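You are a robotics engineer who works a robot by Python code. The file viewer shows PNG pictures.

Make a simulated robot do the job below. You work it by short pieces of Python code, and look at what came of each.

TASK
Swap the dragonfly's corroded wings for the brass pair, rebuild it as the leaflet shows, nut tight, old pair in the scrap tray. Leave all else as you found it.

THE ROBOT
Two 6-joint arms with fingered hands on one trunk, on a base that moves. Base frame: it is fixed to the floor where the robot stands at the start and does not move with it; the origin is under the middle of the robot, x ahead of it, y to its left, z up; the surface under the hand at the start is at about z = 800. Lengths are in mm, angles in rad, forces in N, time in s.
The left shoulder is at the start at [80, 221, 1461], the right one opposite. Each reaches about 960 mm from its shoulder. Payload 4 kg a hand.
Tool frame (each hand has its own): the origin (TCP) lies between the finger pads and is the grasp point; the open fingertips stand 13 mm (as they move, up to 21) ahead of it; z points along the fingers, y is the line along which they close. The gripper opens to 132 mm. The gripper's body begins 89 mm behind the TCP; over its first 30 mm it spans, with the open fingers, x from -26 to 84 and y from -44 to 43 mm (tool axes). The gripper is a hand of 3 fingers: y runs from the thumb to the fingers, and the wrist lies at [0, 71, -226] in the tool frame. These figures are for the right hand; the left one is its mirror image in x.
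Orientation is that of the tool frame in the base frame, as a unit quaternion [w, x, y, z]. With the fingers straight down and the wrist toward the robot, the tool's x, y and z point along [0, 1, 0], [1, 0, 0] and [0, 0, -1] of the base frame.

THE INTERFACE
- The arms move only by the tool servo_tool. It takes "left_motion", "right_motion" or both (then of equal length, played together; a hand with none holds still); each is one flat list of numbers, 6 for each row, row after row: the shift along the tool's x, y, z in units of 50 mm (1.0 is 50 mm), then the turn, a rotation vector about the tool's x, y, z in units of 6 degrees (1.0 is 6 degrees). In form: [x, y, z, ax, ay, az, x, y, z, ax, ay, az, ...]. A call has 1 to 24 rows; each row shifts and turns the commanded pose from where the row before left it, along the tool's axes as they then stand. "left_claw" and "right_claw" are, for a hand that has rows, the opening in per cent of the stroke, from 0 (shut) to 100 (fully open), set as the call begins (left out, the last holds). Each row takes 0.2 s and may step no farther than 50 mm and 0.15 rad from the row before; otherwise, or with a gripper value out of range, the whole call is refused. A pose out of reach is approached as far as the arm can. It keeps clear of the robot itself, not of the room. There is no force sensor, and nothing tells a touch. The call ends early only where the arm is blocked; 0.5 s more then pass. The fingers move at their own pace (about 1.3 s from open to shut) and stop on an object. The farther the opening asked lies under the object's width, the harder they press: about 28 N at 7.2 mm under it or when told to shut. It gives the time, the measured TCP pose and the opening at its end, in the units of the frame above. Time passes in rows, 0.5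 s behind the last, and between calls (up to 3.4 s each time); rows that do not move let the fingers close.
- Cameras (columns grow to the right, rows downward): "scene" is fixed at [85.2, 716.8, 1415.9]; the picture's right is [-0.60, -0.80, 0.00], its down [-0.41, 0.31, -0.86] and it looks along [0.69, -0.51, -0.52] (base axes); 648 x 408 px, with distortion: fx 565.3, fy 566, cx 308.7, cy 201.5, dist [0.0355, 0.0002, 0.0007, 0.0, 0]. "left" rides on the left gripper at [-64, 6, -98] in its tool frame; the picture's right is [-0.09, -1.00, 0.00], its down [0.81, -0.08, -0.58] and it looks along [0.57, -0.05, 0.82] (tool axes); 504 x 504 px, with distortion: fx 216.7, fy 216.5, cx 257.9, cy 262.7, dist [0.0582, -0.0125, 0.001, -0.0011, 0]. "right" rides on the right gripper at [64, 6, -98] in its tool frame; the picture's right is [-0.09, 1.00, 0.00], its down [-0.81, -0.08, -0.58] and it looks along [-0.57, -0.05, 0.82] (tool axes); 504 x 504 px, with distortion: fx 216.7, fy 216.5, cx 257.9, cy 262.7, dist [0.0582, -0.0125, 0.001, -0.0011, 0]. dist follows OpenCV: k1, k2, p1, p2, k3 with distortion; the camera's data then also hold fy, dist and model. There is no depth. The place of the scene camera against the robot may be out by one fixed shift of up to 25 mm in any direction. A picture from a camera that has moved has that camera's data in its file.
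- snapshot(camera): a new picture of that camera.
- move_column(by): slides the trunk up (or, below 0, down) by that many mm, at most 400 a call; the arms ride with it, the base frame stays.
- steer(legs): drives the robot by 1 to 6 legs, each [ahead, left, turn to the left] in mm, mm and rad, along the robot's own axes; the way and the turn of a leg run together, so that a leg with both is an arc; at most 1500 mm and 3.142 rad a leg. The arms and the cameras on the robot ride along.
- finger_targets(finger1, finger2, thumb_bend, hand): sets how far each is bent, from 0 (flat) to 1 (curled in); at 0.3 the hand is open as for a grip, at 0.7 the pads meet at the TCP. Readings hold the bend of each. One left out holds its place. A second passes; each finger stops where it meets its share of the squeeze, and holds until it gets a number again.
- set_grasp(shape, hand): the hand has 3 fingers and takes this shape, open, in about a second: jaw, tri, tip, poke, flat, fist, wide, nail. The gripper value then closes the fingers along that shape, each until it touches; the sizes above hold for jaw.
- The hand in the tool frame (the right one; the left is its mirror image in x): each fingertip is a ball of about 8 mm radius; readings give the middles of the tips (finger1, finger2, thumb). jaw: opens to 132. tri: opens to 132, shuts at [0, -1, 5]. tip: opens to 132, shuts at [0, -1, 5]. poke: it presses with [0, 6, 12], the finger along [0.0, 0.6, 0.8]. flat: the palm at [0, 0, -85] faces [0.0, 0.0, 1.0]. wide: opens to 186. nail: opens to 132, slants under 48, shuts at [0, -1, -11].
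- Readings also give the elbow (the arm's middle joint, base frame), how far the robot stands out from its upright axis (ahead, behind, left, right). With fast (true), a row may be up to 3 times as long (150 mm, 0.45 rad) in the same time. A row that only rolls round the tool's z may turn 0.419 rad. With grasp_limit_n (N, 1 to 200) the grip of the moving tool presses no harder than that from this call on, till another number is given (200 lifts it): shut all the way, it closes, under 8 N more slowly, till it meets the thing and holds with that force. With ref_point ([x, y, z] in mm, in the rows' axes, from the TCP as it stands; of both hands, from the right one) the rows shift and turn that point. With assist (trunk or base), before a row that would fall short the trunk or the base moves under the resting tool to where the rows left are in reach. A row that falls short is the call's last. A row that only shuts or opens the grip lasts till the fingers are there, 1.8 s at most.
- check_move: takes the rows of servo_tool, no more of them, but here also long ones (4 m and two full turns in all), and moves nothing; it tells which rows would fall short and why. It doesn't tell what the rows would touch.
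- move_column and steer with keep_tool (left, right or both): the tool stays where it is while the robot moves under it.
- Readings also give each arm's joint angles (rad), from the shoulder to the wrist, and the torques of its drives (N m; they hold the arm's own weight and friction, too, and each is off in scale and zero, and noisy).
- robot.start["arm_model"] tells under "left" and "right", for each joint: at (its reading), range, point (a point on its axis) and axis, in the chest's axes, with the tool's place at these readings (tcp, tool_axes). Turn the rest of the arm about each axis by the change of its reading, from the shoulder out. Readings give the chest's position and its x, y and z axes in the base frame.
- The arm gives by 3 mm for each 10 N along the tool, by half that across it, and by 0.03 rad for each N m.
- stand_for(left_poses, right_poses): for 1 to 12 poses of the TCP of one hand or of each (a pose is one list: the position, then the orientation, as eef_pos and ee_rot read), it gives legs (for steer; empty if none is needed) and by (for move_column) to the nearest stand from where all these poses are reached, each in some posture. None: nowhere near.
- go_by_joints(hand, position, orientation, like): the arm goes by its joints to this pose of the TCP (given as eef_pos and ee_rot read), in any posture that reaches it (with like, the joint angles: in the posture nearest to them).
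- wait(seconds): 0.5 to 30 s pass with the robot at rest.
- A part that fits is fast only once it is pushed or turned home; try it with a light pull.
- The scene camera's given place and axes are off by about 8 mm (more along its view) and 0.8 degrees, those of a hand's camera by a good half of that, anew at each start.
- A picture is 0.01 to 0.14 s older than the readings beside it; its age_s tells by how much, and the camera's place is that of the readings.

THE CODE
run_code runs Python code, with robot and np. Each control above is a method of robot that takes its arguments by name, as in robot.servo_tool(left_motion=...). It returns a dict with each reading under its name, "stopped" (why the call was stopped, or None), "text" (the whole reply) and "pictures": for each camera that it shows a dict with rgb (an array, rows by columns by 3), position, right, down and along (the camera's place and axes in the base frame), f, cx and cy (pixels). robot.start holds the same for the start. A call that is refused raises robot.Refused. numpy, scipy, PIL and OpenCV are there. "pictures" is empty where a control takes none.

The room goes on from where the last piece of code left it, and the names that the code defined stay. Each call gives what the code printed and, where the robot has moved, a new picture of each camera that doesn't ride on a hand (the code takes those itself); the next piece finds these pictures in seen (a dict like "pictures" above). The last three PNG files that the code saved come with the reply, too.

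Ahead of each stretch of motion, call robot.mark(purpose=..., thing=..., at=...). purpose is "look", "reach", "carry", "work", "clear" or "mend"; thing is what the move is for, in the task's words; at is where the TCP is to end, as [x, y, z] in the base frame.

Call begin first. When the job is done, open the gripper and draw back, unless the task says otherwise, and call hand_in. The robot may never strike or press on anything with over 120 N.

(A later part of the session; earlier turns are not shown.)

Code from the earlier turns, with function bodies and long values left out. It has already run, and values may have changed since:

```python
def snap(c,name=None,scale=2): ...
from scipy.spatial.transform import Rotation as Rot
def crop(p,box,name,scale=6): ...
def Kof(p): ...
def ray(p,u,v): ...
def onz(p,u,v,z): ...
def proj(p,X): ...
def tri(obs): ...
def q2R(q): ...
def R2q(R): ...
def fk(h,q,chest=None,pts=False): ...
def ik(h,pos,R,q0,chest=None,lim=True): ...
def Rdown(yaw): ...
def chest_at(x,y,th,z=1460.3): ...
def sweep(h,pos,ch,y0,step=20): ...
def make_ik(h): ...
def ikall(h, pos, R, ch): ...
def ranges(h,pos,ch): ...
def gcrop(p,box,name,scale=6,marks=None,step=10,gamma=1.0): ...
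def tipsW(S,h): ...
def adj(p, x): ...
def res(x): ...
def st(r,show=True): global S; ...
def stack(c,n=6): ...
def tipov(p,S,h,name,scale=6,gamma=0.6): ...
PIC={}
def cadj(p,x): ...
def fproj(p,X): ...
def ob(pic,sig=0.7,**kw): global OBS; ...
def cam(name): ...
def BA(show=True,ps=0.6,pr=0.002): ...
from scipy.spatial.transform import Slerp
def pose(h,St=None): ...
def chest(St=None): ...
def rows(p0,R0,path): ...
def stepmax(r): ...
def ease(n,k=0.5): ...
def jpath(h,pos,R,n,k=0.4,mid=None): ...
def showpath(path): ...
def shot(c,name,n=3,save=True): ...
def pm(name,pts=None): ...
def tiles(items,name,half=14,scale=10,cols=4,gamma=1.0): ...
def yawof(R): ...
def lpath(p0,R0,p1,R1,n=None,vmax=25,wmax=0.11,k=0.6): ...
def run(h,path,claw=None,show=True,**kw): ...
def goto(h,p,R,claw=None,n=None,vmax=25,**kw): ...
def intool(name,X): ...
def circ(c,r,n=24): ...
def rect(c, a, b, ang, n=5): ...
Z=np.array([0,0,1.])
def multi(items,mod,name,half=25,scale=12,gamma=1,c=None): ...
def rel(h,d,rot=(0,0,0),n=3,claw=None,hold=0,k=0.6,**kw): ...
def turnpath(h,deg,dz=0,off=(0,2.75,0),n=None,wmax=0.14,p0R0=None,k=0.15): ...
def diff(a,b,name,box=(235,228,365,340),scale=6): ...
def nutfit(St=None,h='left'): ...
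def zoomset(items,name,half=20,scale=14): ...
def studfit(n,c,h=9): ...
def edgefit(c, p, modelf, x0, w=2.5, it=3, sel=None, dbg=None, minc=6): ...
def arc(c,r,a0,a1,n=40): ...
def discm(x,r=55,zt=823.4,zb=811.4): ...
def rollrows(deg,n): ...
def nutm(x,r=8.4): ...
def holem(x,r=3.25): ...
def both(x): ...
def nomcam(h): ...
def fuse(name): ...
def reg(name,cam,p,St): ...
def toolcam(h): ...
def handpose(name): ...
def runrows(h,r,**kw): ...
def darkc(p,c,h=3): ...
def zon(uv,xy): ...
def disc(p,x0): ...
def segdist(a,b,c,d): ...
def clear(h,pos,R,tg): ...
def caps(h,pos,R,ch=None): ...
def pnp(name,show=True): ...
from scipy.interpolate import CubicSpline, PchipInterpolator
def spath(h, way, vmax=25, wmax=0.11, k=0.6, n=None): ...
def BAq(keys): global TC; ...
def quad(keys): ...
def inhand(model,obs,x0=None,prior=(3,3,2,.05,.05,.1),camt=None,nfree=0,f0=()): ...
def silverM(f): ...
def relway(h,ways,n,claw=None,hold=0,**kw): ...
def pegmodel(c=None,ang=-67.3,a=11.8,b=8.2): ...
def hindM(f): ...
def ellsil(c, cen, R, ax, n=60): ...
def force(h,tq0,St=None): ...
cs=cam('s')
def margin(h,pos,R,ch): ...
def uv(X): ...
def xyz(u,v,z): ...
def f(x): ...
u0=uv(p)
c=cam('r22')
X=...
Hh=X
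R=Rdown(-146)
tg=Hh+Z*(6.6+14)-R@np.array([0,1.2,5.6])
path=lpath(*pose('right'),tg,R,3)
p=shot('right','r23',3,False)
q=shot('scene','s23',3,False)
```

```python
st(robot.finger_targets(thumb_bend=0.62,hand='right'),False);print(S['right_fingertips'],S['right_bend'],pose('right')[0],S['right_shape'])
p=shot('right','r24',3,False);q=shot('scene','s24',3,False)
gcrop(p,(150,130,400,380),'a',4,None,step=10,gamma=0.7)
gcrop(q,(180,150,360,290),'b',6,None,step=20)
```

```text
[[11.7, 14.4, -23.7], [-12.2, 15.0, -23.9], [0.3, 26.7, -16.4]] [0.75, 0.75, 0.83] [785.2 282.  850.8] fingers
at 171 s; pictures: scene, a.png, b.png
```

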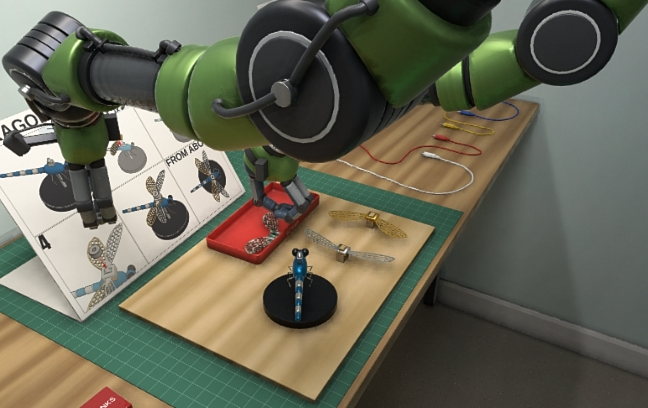

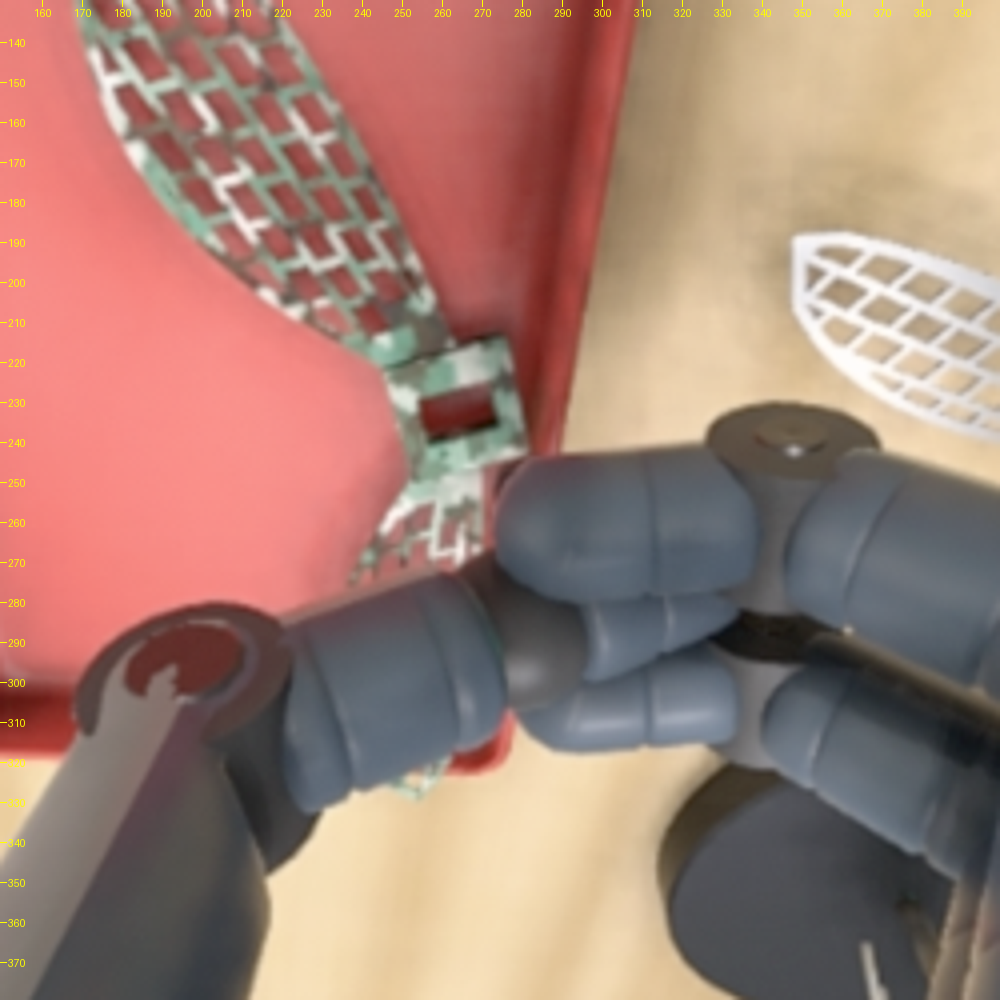

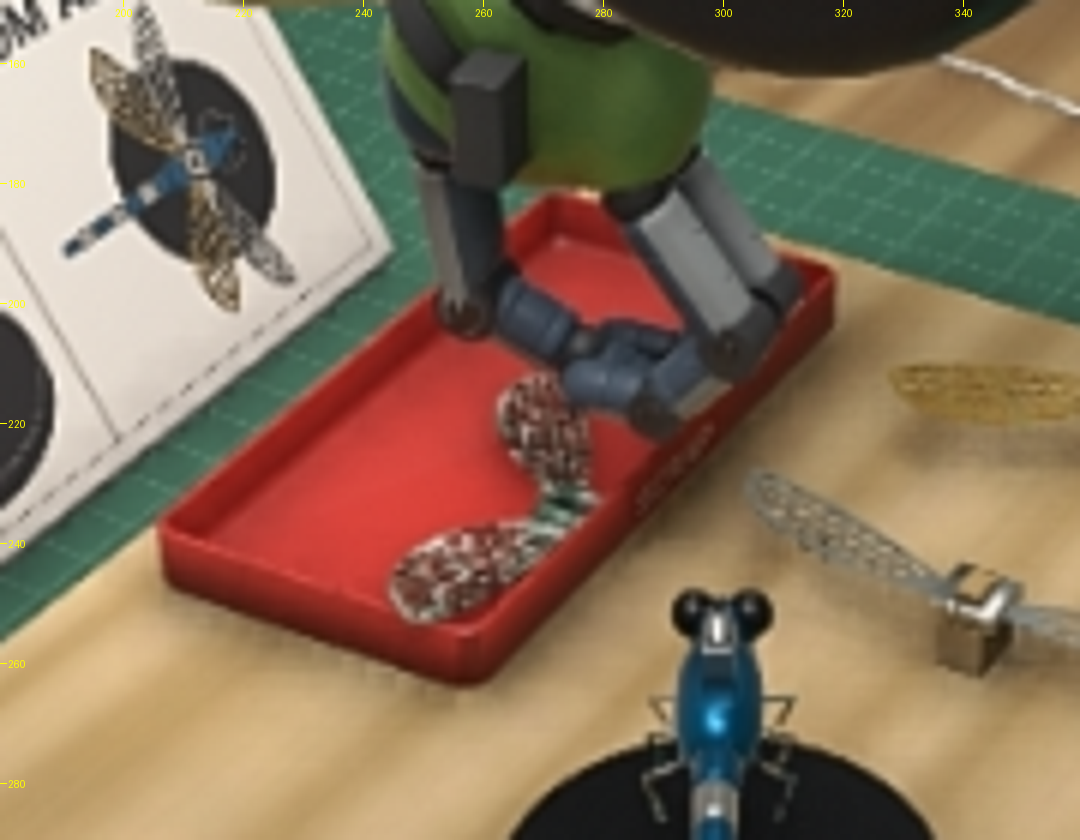

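```python
p,R=pose('right');R=Rdown(-146)
run('right',lpath(p,R,p+Z*12,R,2),grasp_limit_n=200)
st(robot.set_grasp(shape='jaw',hand='right'),False);print(S['right_fingertips'],S['right_bend'],pose('right')[0],S['right_shape'])
p=shot('right','r25',3,False);q=shot('scene','s25',3,False)
gcrop(p,(0,0,504,504),'a',2,None,step=50)
gcrop(q,(180,150,360,290),'b',6,None,step=20)
```

```text
t 172.3 None right [784.1 282.5 863.2] err [-1.1  0.5  0.4] rot err [ 0.16  0.3  -0.05] yaw -146.1 w 3.2 q [-0.108, 0.293, 0.0, 1.03, 0.087, -0.627, 3.018] tips [[12.4, 12.6, -23.8], [-12.6, 12.1, -23.7], [0.1, 24.2, -17.0]] tq [1.63, 14.45, 0.76, 8.72, -0.15, 0.38, 0.36]
[[13.4, 70.6, 6.7], [-12.6, 71.0, 6.2], [0.1, -66.9, 7.1]] [0.32, 0.31, 0.31] [784.2 282.6 863.1] jaw
at 173 s; pictures: scene, a.png, b.png
```

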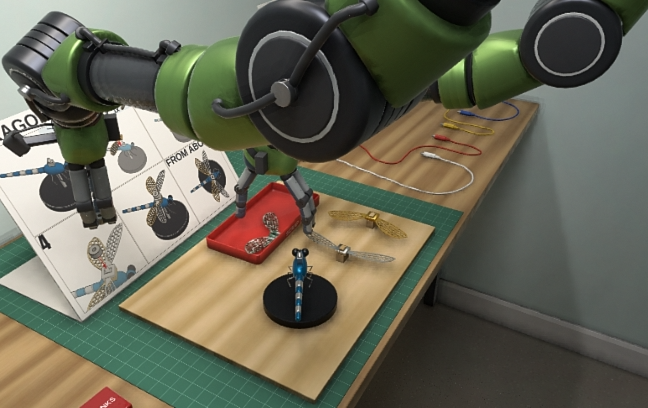

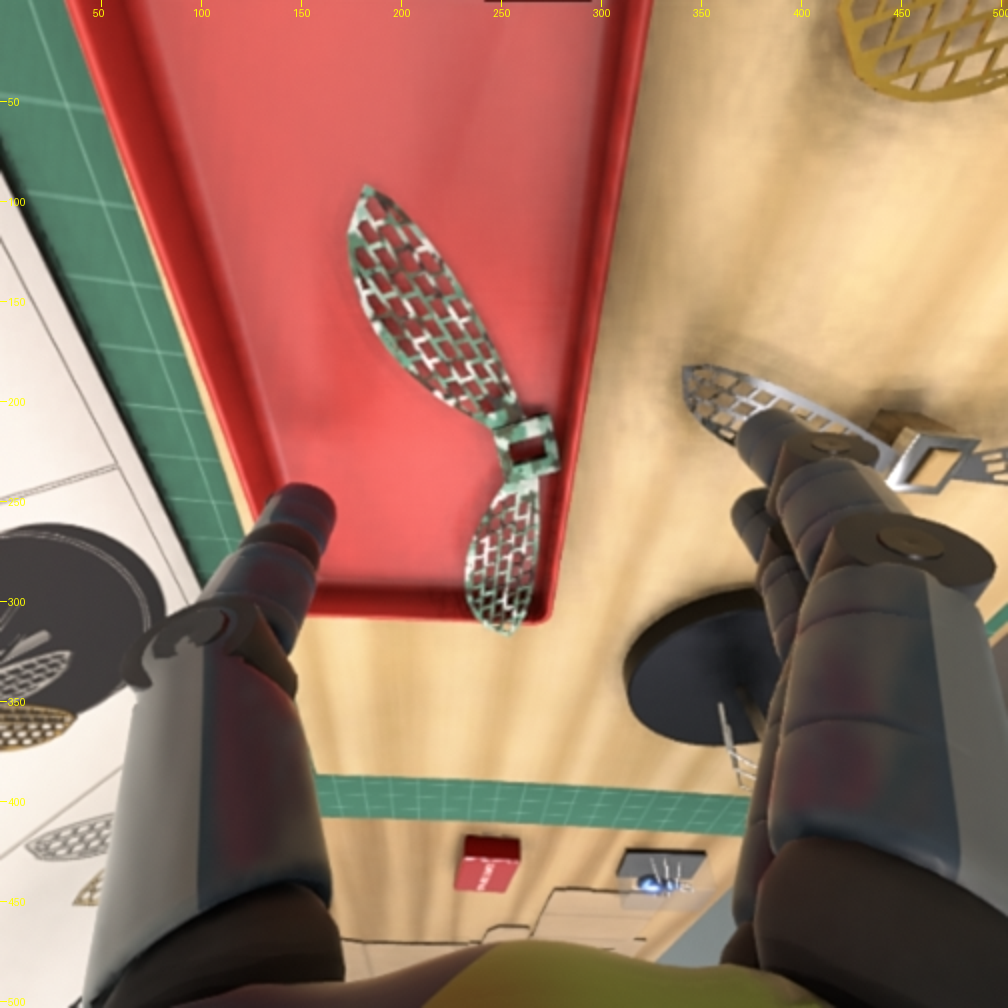

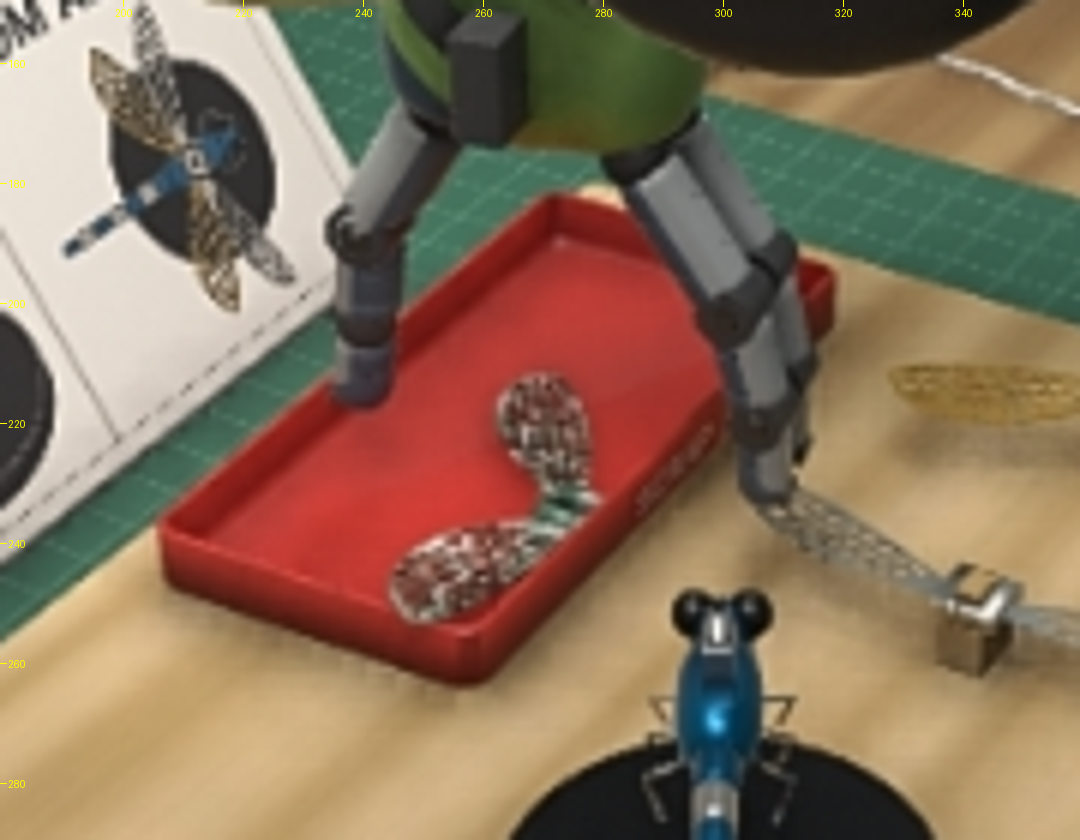

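```python
tiles([('r25',(263,223)),('r25',(184,98)),('r25',(254,310)),('r24',(263,232))],'a',half=24,scale=10,cols=2,gamma=0.8)
```

```text
at 173 s; pictures: a.png
```

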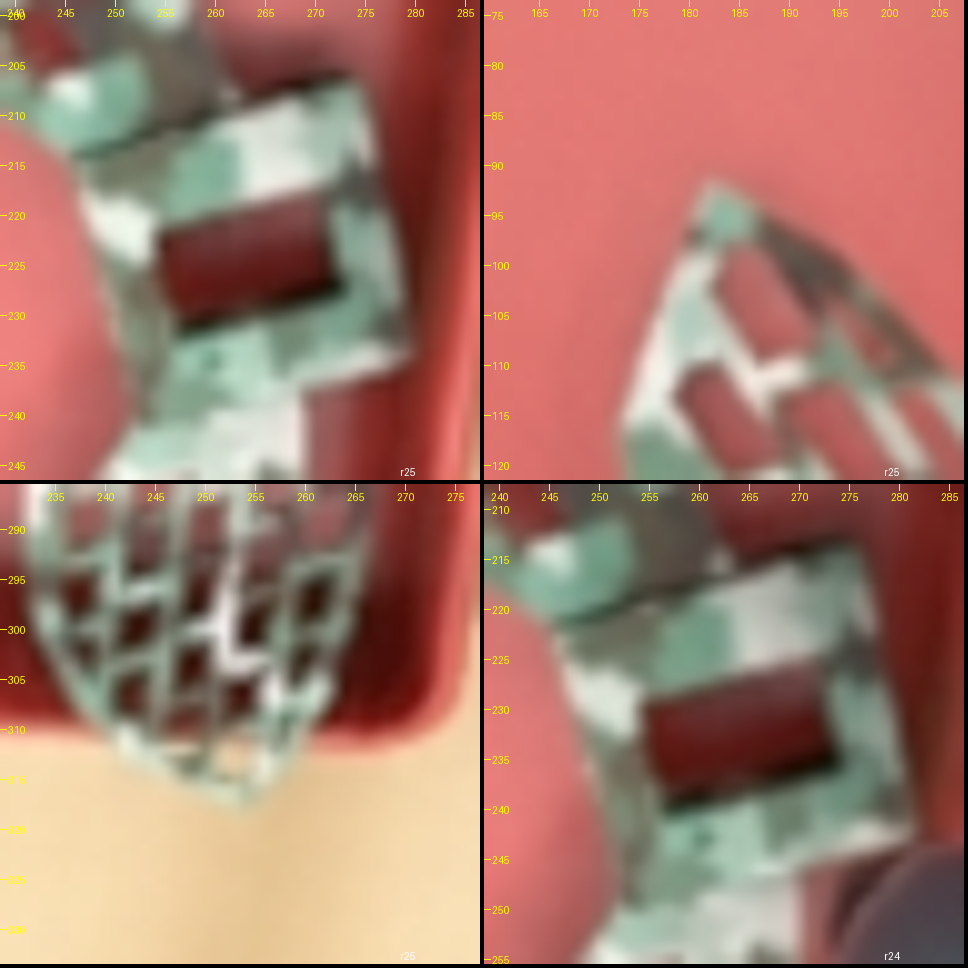

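```python
x=inhand(hindM,dict(F=(182,91.5),N=(254.5,317.5),A=(245.8,214.5),B=(274.3,206.3),C=(279.6,234.5),D=(252.3,240.5)),x0=[0,0,38,0,0,0.2],prior=(30,30,30,.3,.3,.5))
p,R=PIC['r25']['pose'];print(p,pose('right')[0])
Hh=p+R@x[:3];Rw=R@Rot.from_rotvec(x[3:6]).as_matrix();print('hub',Hh,uv(Hh),'F',uv(Hh+Rw@np.array(hindM([])['F'])),'N',uv(Hh+Rw@np.array(hindM([])['N'])))
Rt=Rdown(-146)@Rot.from_euler('x',12,degrees=True).as_matrix();print(Rt[:,1],Rt[:,2])
Rt=Rdown(-146)@Rot.from_euler('x',-12,degrees=True).as_matrix();print(Rt[:,1],Rt[:,2])
TH=np.array([0,-75,4.])
for d in [(0,0,12),(0,0,6),(18,-40,2)]:
    b=xyz(*(uv(Hh)+np.array(d)));a=b-Rt@TH
    print(uv(a),margin('right',a,Rt,chest()),'fingers',uv(a+Rt@np.array([12,74,5])),uv(a+Rt@np.array([-12,74,5])))
```

```text
pos [ 0.85  2.55 36.57] rot [ 5.95 -8.   -7.85] free [] sd [0.4  0.15 0.87] [2.61 0.44 0.33] res 1.0
[784.28 282.73 863.11] [784.2 282.6 863.1]
hub [782.41 280.81 826.53] [829.7 -52.8 826.5] F [ 878.4 -117.9  815.7] N [828.5  28.4 837.5]
[-0.81 -0.55 -0.21] [ 0.17  0.12 -0.98]
[-0.81 -0.55  0.21] [-0.17 -0.12 -0.98]
[758.4 -66.2 858. ] None fingers [688.4 -91.5 868.5] [684.  -67.9 868.5]
[758.4 -66.2 852. ] None fingers [688.4 -91.5 862.5] [684.  -67.9 862.5]
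[ 776.4 -106.2  848. ] [-0.02, 0.27, 0.0, 1.04, 0.1, -0.83, 2.93] fingers [ 706.4 -131.5  858.5] [ 702.  -107.9  858.5]
at 173 s; pictures: none, as the robot has not moved
```

```python
Rt=Rdown(-125)@Rot.from_euler('x',-10,degrees=True).as_matrix()
TH=np.array([0,-74.8,4.5])
Hu=np.array([830.2,-52.8,825.6])
for d in [(0,0,12),(0,0,6),(18,-32,1)]:
    b=xyz(*(Hu+np.array(d)));a=b-Rt@TH
    print(uv(a),margin('right',a,Rt,chest()),'fingers',uv(a+Rt@np.array([12,74,5])),uv(a+Rt@np.array([-12,74,5])))
a=xyz(*(Hu+[0,0,14]))-Rt@TH
robot.mark(purpose='mend',thing='old wings in the scrap tray',at=[float(x) for x in a])
p,R=pose('right')
path=spath('right',[((p+a)/2+Z*6,Slerp([0,1],Rot.from_matrix([R,Rt]))(0.55).as_matrix()),(a,Rt)],n=7)
run('right',path)
p=shot('right','r26',3,False);q=shot('scene','s26',3,False)
pp,RR=pose('right');tb=pp+RR@np.array(S['right_fingertips'][2]);print('thumb',uv(tb))
TQ2=S['right_joint torques']
gcrop(p,(60,130,260,330),'a',5,fproj(cam('r26'),np.array([tb,xyz(*Hu)])),step=10)
gcrop(q,(230,180,320,270),'b',10,fproj(cs,np.array([tb,xyz(*Hu)])),step=10)
```

```text
[768.1 -91.  855. ] [-0.03, 0.23, 0.0, 1.12, 0.32, -0.91, 2.48] fingers [ 711.6 -139.9  862.9] [ 699.  -119.5  862.9]
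[768.1 -91.  849. ] [-0.03, 0.23, 0.0, 1.09, 0.32, -0.89, 2.47] fingers [ 711.6 -139.9  856.9] [ 699.  -119.5  856.9]
[ 786.1 -123.   844. ] [0.04, 0.3, 0.0, 0.98, 0.37, -0.87, 2.37] fingers [ 729.6 -171.9  851.9] [ 717.  -151.5  851.9]
t 175.1 None right [740.  221.3 855.7] err [-1.02 -0.02 -1.32] rot err [-0.35 -0.41 -0.11] yaw -125.2 w 131.2 q [-0.028, 0.209, 0.0, 1.159, 0.309, -0.92, 2.489] tips [[12.4, 73.0, 4.8], [-11.6, 74.0, 5.3], [0.3, -74.7, 3.5]] tq [1.12, 12.98, 0.89, 8.82, 0.11, 0.14, 0.46]
thumb [829.6 -52.9 839.2]
at 175 s; pictures: scene, a.png, b.png
```

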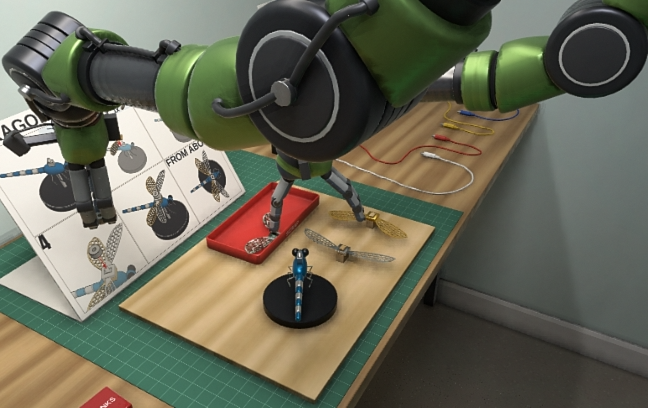

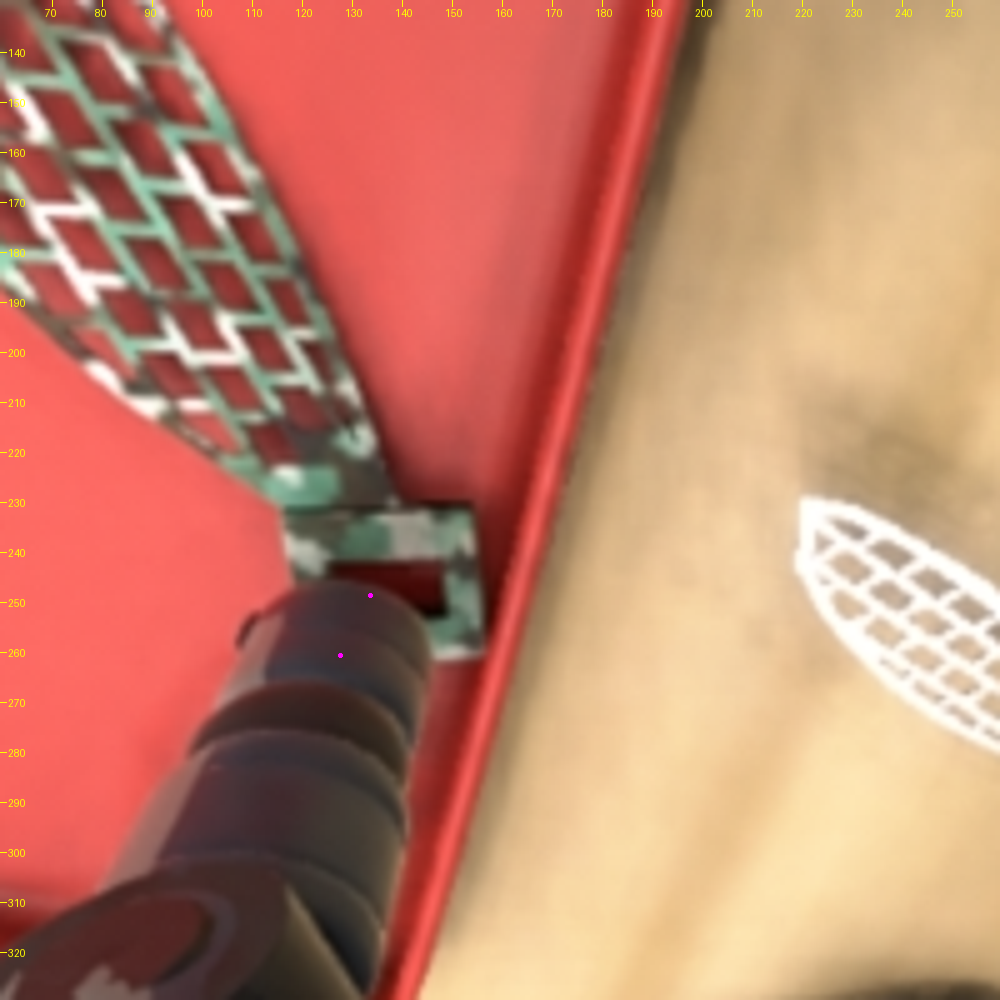

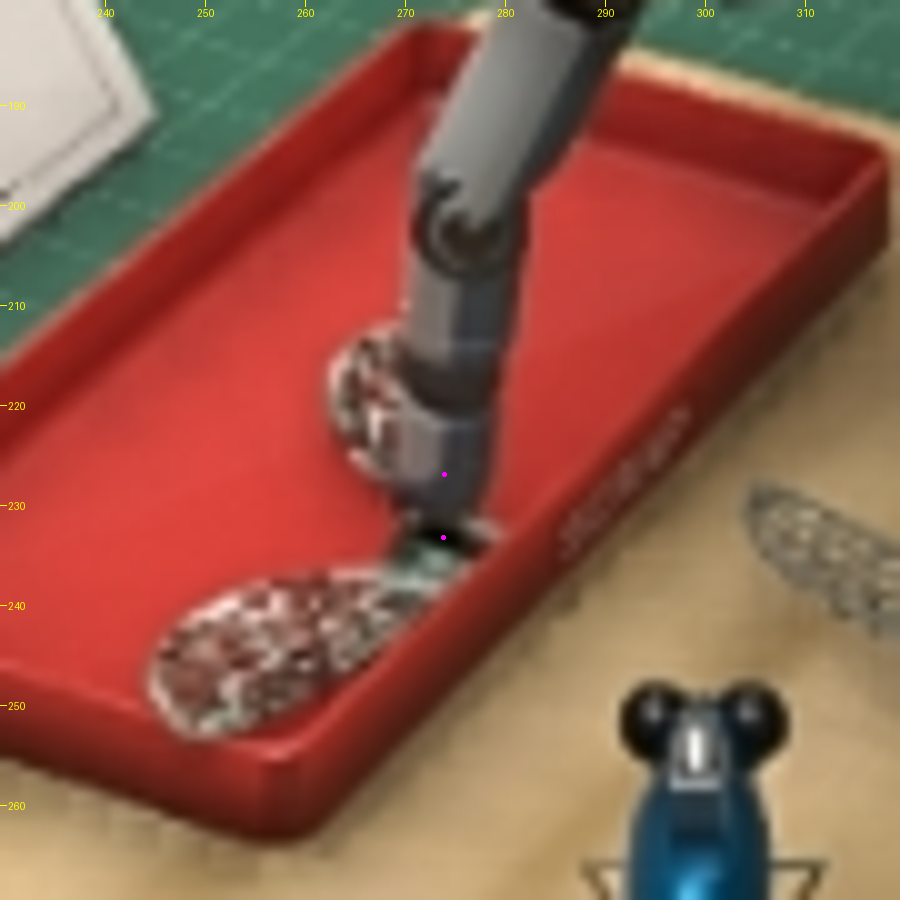

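```python
pp,RR=pose('right');t0=uv(pp+RR@np.array(S['right_fingertips'][2]))
D=lambda u,v,z: pp+xyz(u,v,z)-xyz(*t0)
robot.mark(purpose='mend',thing='old wings in the scrap tray',at=[float(x) for x in D(845,-86,826.5)])
path=[(D(829.4,-52.8,835),RR),(D(829.3,-52.8,832),RR),(D(829.3,-52.8,831.2),RR),(D(829.8,-54.5,830.6),RR),(D(831.3,-58.5,829.8),RR),(D(834,-64.5,828.5),RR),(D(837.5,-71.5,827.2),RR),(D(841,-78,826.6),RR),(D(843.5,-83.5,826.5),RR),(D(845,-86,826.5),RR)]
run('right',path)
print(force('right',TQ2))
p=shot('right','r27',3,False);q=shot('scene','s27',3,False)
p1,R1=pose('right');tb=p1+R1@np.array(S['right_fingertips'][2]);print('thumb',uv(tb))
gcrop(p,(0,80,300,380),'a',3,None,step=20)
gcrop(q,(180,150,360,290),'b',6,None,step=20)
```

```text
t 177.6 None right [769.1 195.1 845.1] err [ 1.83 -1.94  2.1 ] rot err [ 0.11 -0.03 -0.  ] yaw -125.2 w 130.6 q [0.049, 0.278, 0.0, 1.023, 0.367, -0.881, 2.368] tips [[12.4, 73.0, 4.8], [-11.6, 74.0, 5.3], [0.3, -74.7, 3.5]] tq [1.3, 14.26, 0.76, 8.07, -0.04, 0.19, 0.51]
(array([ 0.34, -0.31, -0.5 ]), array([ 0.46, -0.03,  0.51]))
thumb [846.  -88.5 828.8]
at 178 s; pictures: scene, a.png, b.png
```

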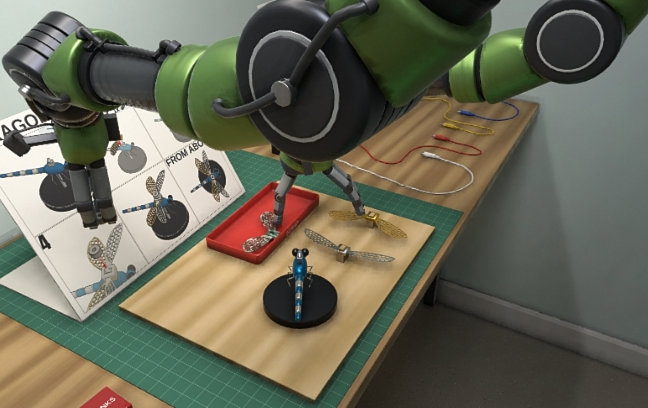

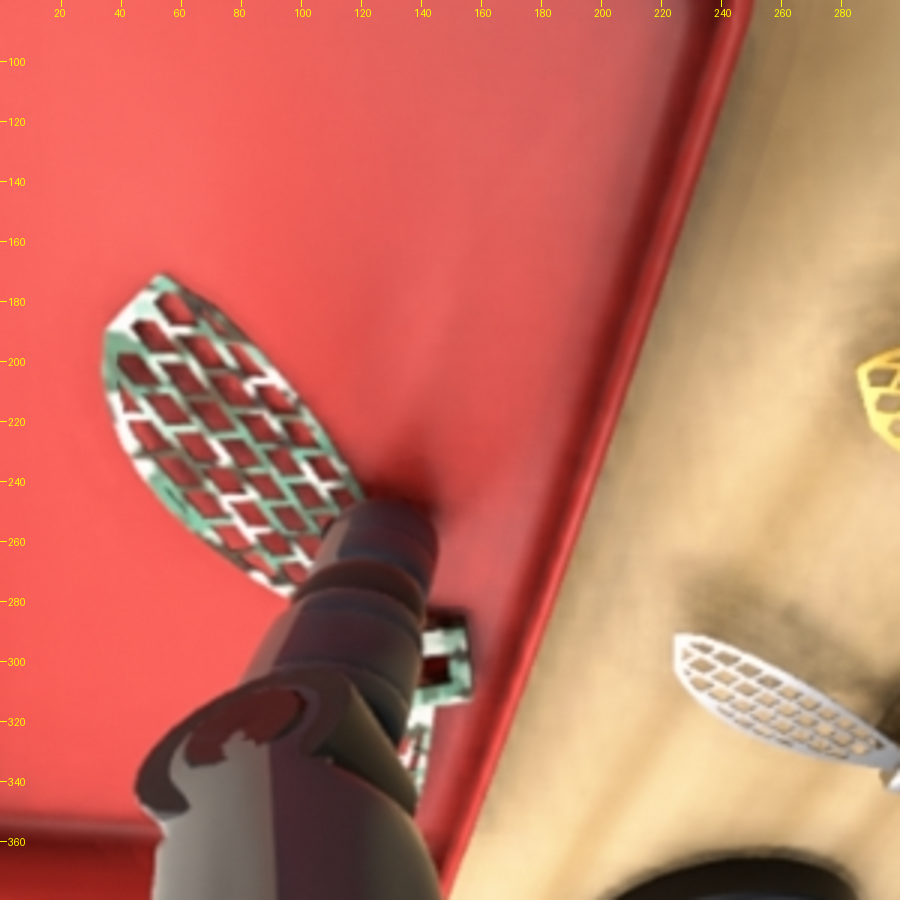

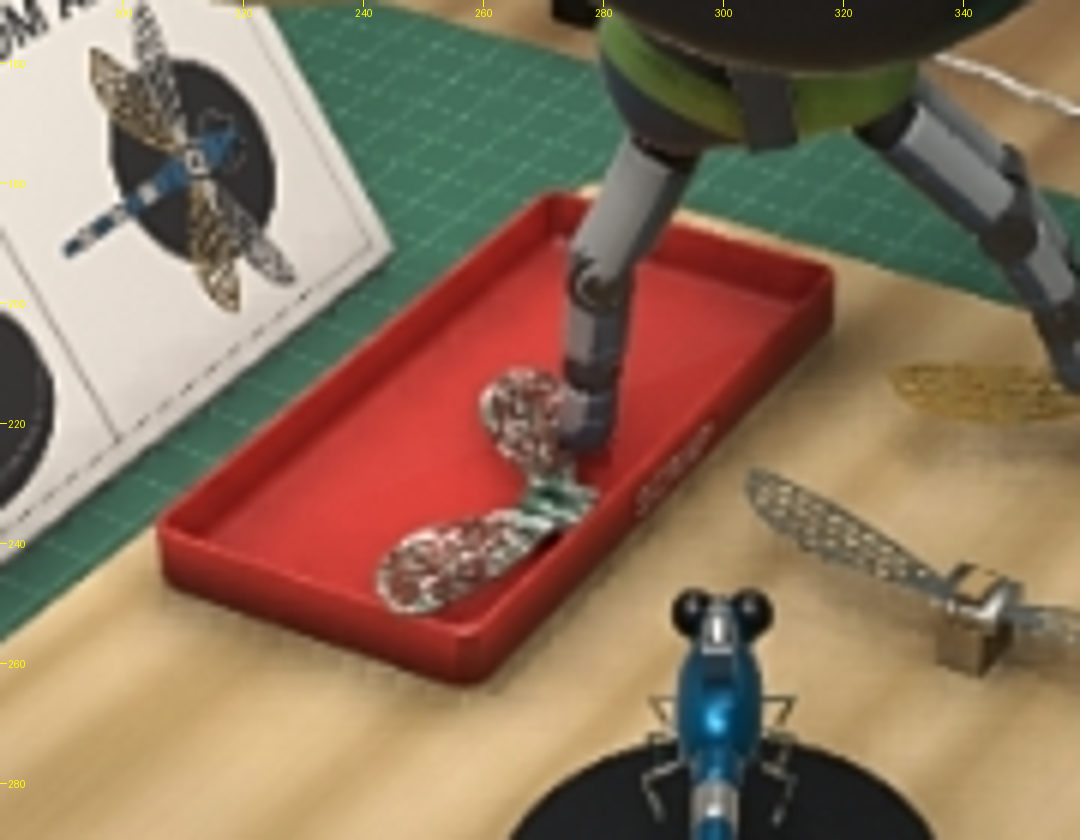

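```python
tiles([('r27',(143,298)),('r27',(54,176)),(q,(271,232)),(q,(250,246))],'a',half=22,scale=11,cols=2,gamma=0.8)
```

```text
at 178 s; pictures: a.png
```

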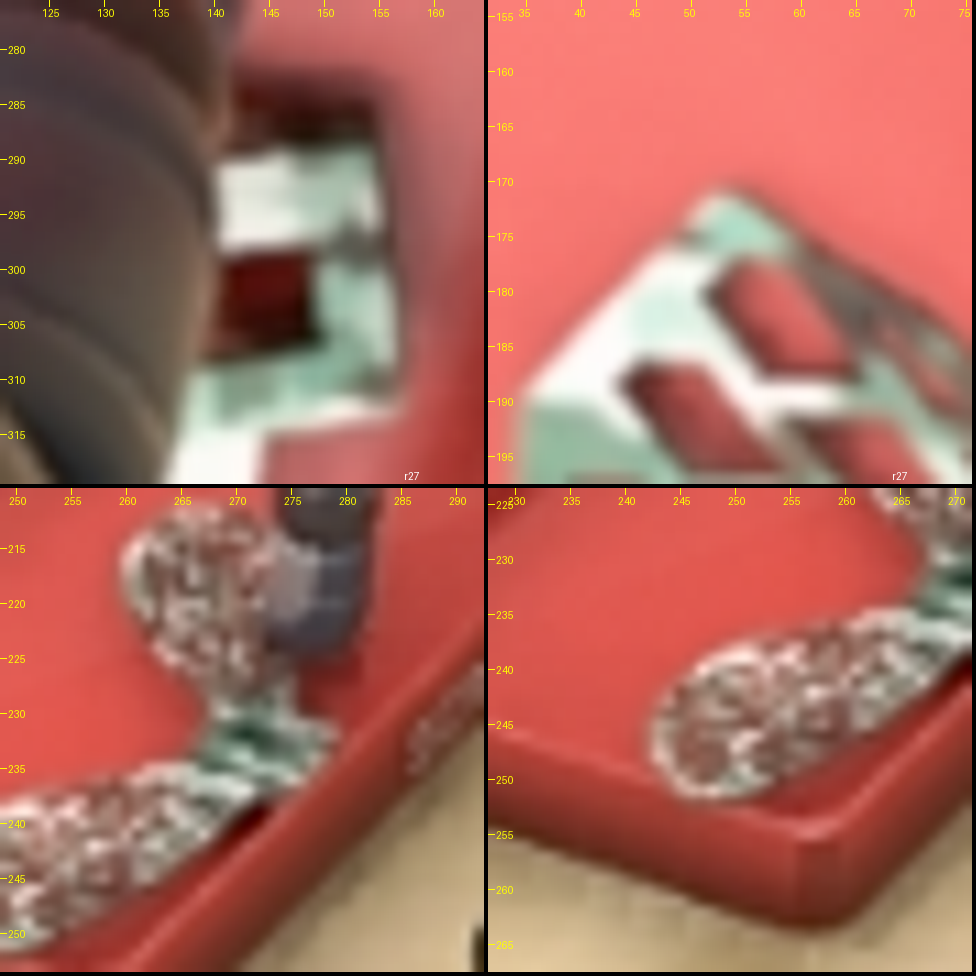

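```python
c=cam('r27')
B_=uv(onz(c,154.5,289,824));C_=uv(onz(c,157,313,826));E_=uv(onz(c,149,302.5,825));print(B_,C_,E_, 'scene',uv(onz(cs,272,232.8,825.5)),'F',uv(onz(c,53,170.5,816)))
d=(C_-B_)[:2];d/=np.linalg.norm(d);nrm=np.array([d[1],-d[0]]);Hn=E_[:2]+nrm*6.2;print(Hn,(B_+C_)[:2]/2+nrm*9.8)
CMD=D(845,-86,826.5)  # last intended
pp,RR=pose('right');t0=uv(pp+RR@np.array(S['right_fingertips'][2]))
D=lambda u,v,z: pp+xyz(u,v,z)-xyz(*t0)
robot.mark(purpose='mend',thing='old wings in the scrap tray',at=[float(x) for x in D(Hn[0],Hn[1],827)])
path=spath('right',[(D(844,-85,836),RR),(D(Hn[0]+2,Hn[1]-8,839),RR),(D(Hn[0],Hn[1]+.5,834),RR),(D(Hn[0],Hn[1]+.5,827),RR)],n=8)
run('right',path)
print(force('right',TQ2))
p=shot('right','r28',3,False);q=shot('scene','s28',3,False)
p1,R1=pose('right');tb=p1+R1@np.array(S['right_fingertips'][2]);print('thumb',uv(tb))
gcrop(p,(20,120,220,340),'a',4,None,step=20)
gcrop(q,(230,190,310,270),'b',10,None,step=20)
```

```text
[828.9 -69.  824. ] [822.8 -50.5 826. ] [829.5 -57.6 825. ] scene [834.  -52.6 825.5] F [ 884.7 -119.6  816. ]
[835.39 -55.66] [835.16 -56.68]
t 179.7 None right [745.9 223.9 848.5] err [-0.23  2.41  5.2 ] rot err [ 1.31 -1.16 -0.2 ] yaw -125.4 w 130.6 q [-0.021, 0.229, 0.0, 1.096, 0.342, -0.857, 2.452] tips [[12.4, 73.0, 4.8], [-11.6, 74.0, 5.3], [0.3, -74.7, 3.5]] tq [0.03, 7.1, 0.36, 3.99, 0.03, -0.35, 0.54]
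(array([ -0.54,   0.82, -12.97]), array([-1.07, -2.2 , 12.77]))
thumb [836.6 -52.8 834.4]
at 180 s; pictures: scene, a.png, b.png
```

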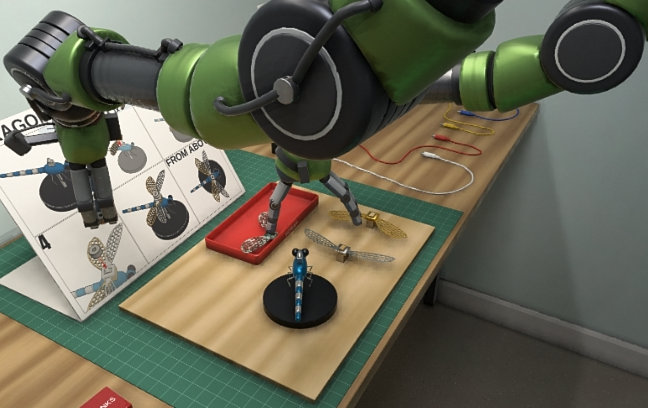

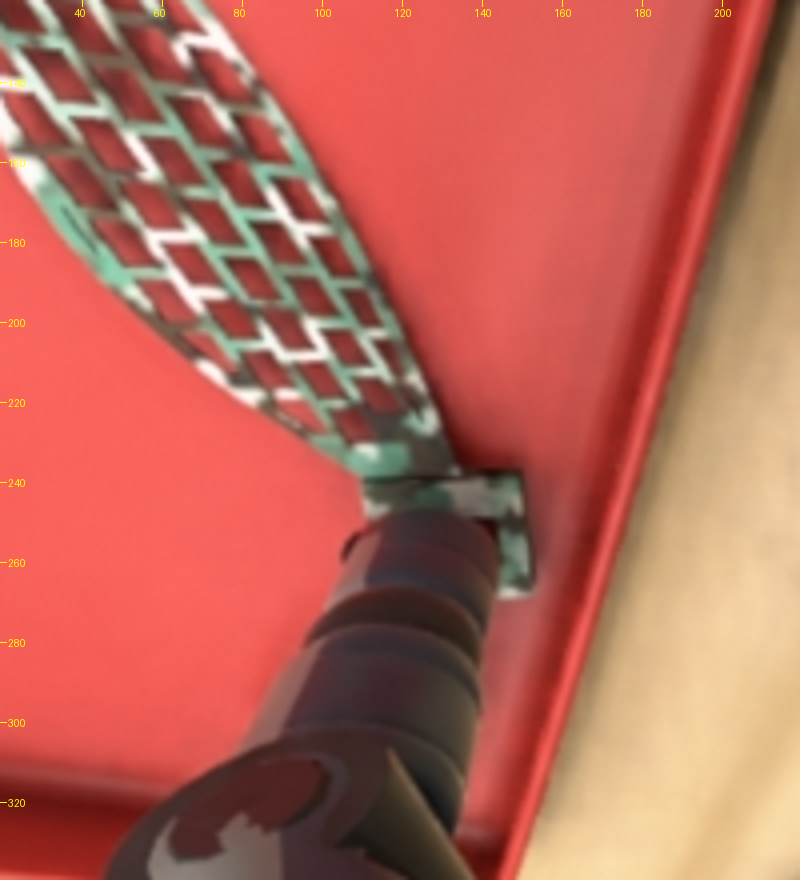

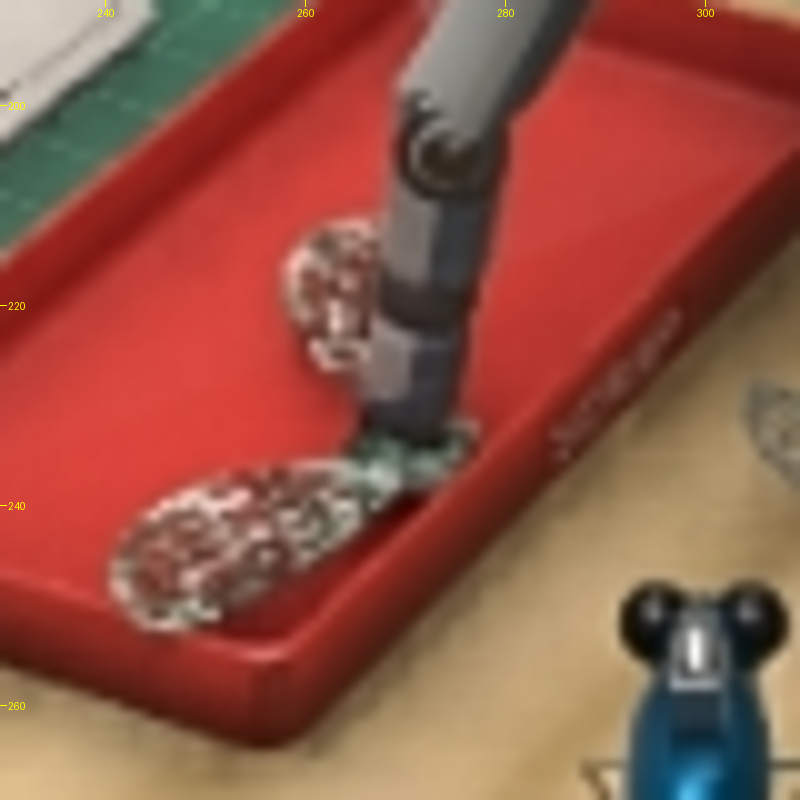

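```python
pp,RR=pose('right')
E=lambda du,dv,dz: pp+xyz(du,dv,0)-xyz(0,0,0)+Z*dz
robot.mark(purpose='mend',thing='old wings in the scrap tray',at=[float(x) for x in E(8,-28,-6)])
path=[(E(*w),RR) for w in [(0,-1,2),(0.5,-3.5,2.5),(1.5,-7,2.3),(3,-11.5,1.5),(4.5,-16.5,0.3),(6,-21.5,-0.7),(7.3,-25.5,-1.2),(8,-28,-1.3)]]
run('right',path)
print(force('right',TQ2))
p=shot('right','r29',3,False);q=shot('scene','s29',3,False)
p1,R1=pose('right');tb=p1+R1@np.array(S['right_fingertips'][2]);print('thumb',uv(tb))
gcrop(p,(0,80,300,380),'a',3,None,step=20)
gcrop(q,(180,150,360,290),'b',6,None,step=20)
```

```text
t 181.8 None right [764.5 200.6 842.6] err [ 0.15 -0.78 -4.6 ] rot err [-0.62  0.7   0.31] yaw -125.1 w 131.4 q [0.04, 0.265, 0.0, 1.033, 0.375, -0.869, 2.368] tips [[12.4, 73.0, 4.8], [-11.6, 74.0, 5.3], [0.3, -74.7, 3.5]] tq [0.99, 11.21, 0.38, 6.65, -0.36, -0.01, 0.45]
(array([ 0.18, -1.18, -5.03]), array([0.78, 0.05, 5.11]))
thumb [844.  -81.4 827.3]
at 182 s; pictures: scene, a.png, b.png
```

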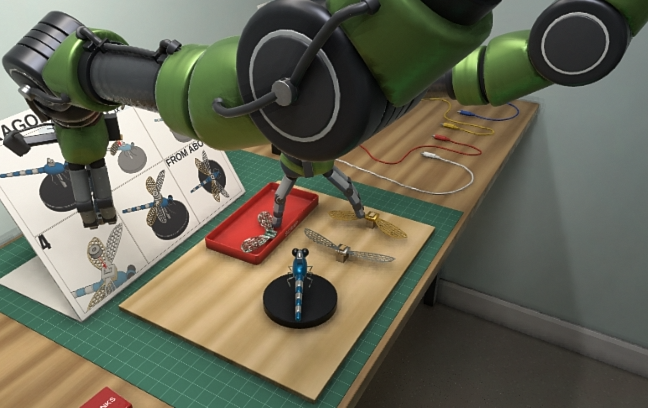

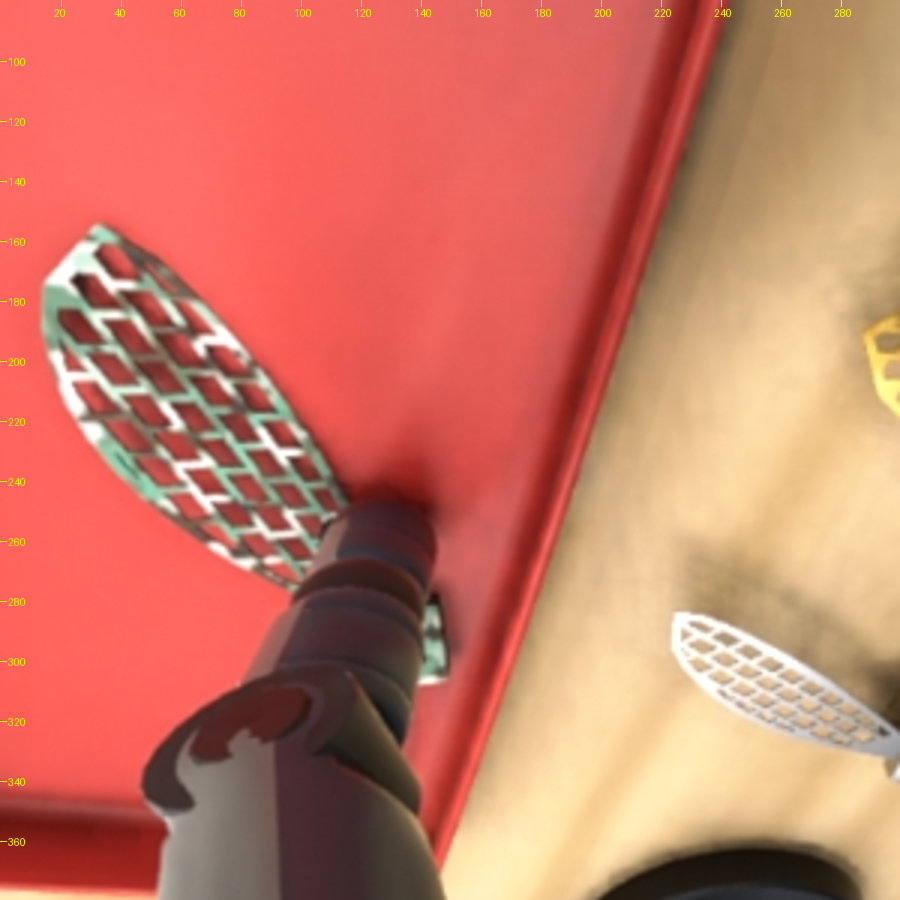

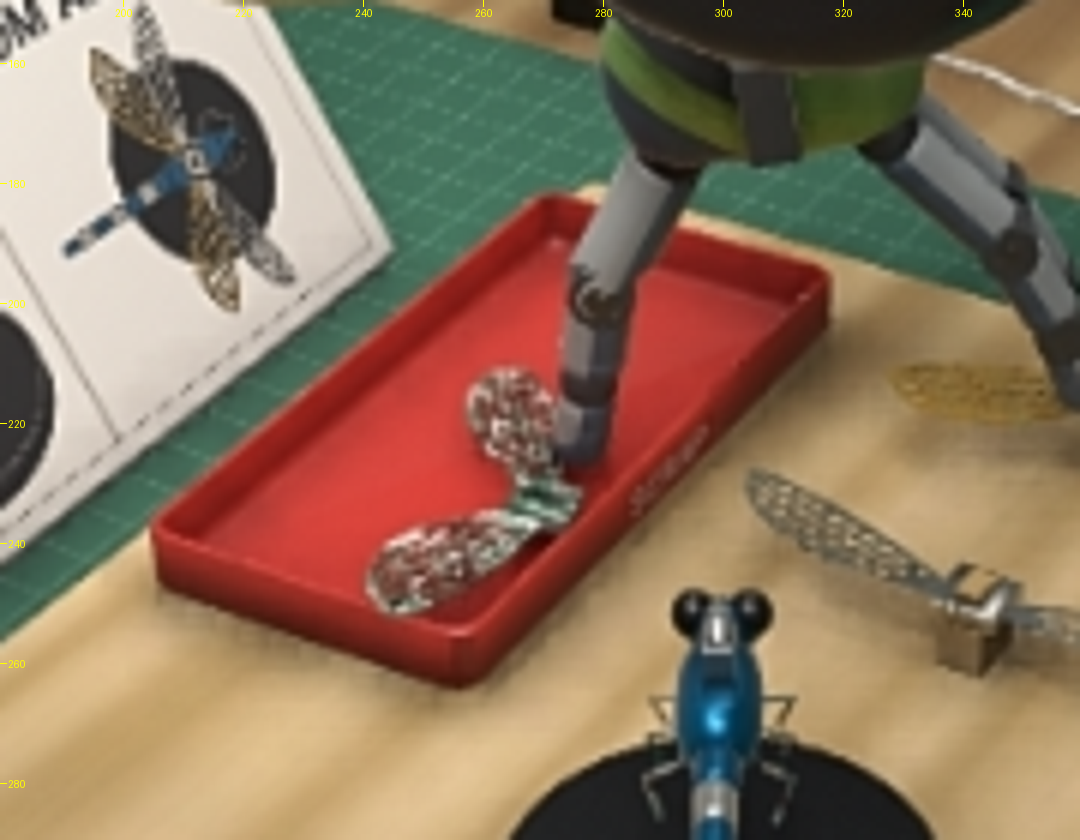

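```python
c=cam('r29')
for px,z in [((98,277),822.5),((72,263),821),((50,248),820),((30,222),819),((20,205),818),((32.5,154.5),816),((115,246),820),((149,307),826.5)]: print(px,uv(onz(c,*px,z)))
for px,z in [((269.5,232.5),826),((264,234.5),825),((255,235),827),((247,238),830),((241,244),833),((245,251.5),836)]: print('s',px,uv(onz(cs,*px,z)))
print('floor corner',[uv(tri([(cam('r21'),166,87),(cs,273,189.5)])[0]),tri([(cam('r21'),166,87),(cs,273,189.5)])[1]])
for px in [(256,254.8),(205.5,237.5),(317.5,196),(272,182)]: print('rim',uv(onz(cs,*px,832)))
```

```text
(98, 277) [857.  -60.7 822.5]
(72, 263) [870.3 -65.4 821. ]
(50, 248) [880.5 -71.2 820. ]
(30, 222) [888.9 -83.2 819. ]
(20, 205) [893.  -90.5 818. ]
(32.5, 154.5) [ 889.2 -116.3  816. ]
(115, 246) [852.4 -83.5 820. ]
(149, 307) [826.  -48.5 826.5]
s (269.5, 232.5) [837.9 -50.6 826. ]
s (264, 234.5) [843.7 -42.  825. ]
s (255, 235) [854.8 -30.8 827. ]
s (247, 238) [859.2 -13.3 830. ]
s (241, 244) [855.5   9.1 833. ]
s (245, 251.5) [835.2  26.1 836. ]
floor corner [array([ 921.9, -189.4,  817.5]), [np.float64(1.53826427606384), np.float64(1.5382642760637697)]]
rim [817.7  20.4 832. ]
rim [920.   22.4 832. ]
rim [ 819.2 -190.2  832. ]
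rim [ 923.9 -192.6  832. ]
at 182 s; pictures: none, as the robot has not moved
```

```python
CM={}
pp,RR=pose('right')
CM['right']=[pp-np.array([-0.1,1.6,0.6]),Rot.from_rotvec(-np.radians([0.7,-0.46,0.1])).as_matrix()@RR]
RES={'right':[],'left':[]}
def crun(h,path,claw=None,free=True,g=0.35,**kw):
    # rows counted from the tracked commanded pose; the track is corrected by free-air readings
    a={h+'_motion':rows(*CM[h],path)}
    if claw is not None: a[h+'_claw']=claw
    r=st(robot.servo_tool(**a,**kw),False)
    p,R=pose(h);e=p-path[-1][0];er=Rot.from_matrix(R@path[-1][1].T).as_rotvec()
    CM[h]=[np.array(path[-1][0],float),path[-1][1]]
    if r['stopped']: print('STOPPED',r['stopped'],r['text'][:300])
    elif free:
        CM[h]=[CM[h][0]+g*e,Rot.from_rotvec(g*er).as_matrix()@CM[h][1]];RES[h].append(e)
    print('t',r['clock'],h,p,'err',e,'rot err',np.degrees(er),'yaw %.1f'%yawof(R),'w',r[h+'_width'],'tips',r[h+'_fingertips'],'tq',r[h+'_joint torques'])
    return r
def cpath(h,way,vmax=25,wmax=0.11,k=0.6,n=None):
    p0,R0=CM[h];P=[p0]+[np.array(w[0],float) for w in way];Rs=[R0]+[Rdown(w[1]) if np.isscalar(w[1]) else w[1] for w in way]
    seg=[max(np.linalg.norm(P[i+1]-P[i])/vmax,np.linalg.norm(Rot.from_matrix(Rs[i+1]@Rs[i].T).as_rotvec())/wmax,0.3)**0.75 for i in range(len(way))]
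    tot=sum(x**(1/0.75) for x in seg);T=np.r_[0,np.cumsum(seg)];T/=T[-1]
    n=n or int(np.ceil(tot))+1
    f=PchipInterpolator(T,np.array(P));sl=Slerp(T,Rot.from_matrix(np.array(Rs)))
    return [(f(t),sl(min(t,1)).as_matrix()) for t in ease(n,k)]
TH=np.array([0.3,-74.7,4.0])
B=lambda u,v,z: xyz(u,v,z)-Rt@TH
robot.mark(purpose='mend',thing='old wings in the scrap tray',at=[float(x) for x in B(866,-48,826)])
crun('right',cpath('right',[(B(845,-80,837),Rt),(B(860,-57,839),Rt),(B(866,-48,833),Rt),(B(866,-48,826),Rt)],n=8))
print(force('right',TQ2))
p=shot('right','r30',3,False);q=shot('scene','s30',3,False)
p1,R1=pose('right');tb=p1+R1@np.array(S['right_fingertips'][2]);print('thumb',uv(tb))
gcrop(p,(0,80,300,380),'a',3,None,step=20)
gcrop(q,(180,150,360,290),'b',6,None,step=20)
```

```text
t 183.8 right [770.1 242.  841.6] err [-1.63  1.88 -1.31] rot err [-0.04  0.22 -0.07] yaw -125.0 w 131.3 tips [[12.4, 73.0, 4.8], [-11.6, 74.0, 5.3], [0.3, -74.7, 3.5]] tq [1.39, 15.34, 0.58, 8.22, 0.13, 0.44, 0.4]
(array([ 1.38,  0.65, -0.83]), array([ 0.76, -1.45,  0.58]))
thumb [865.3 -45.6 825. ]
at 184 s; pictures: scene, a.png, b.png
```

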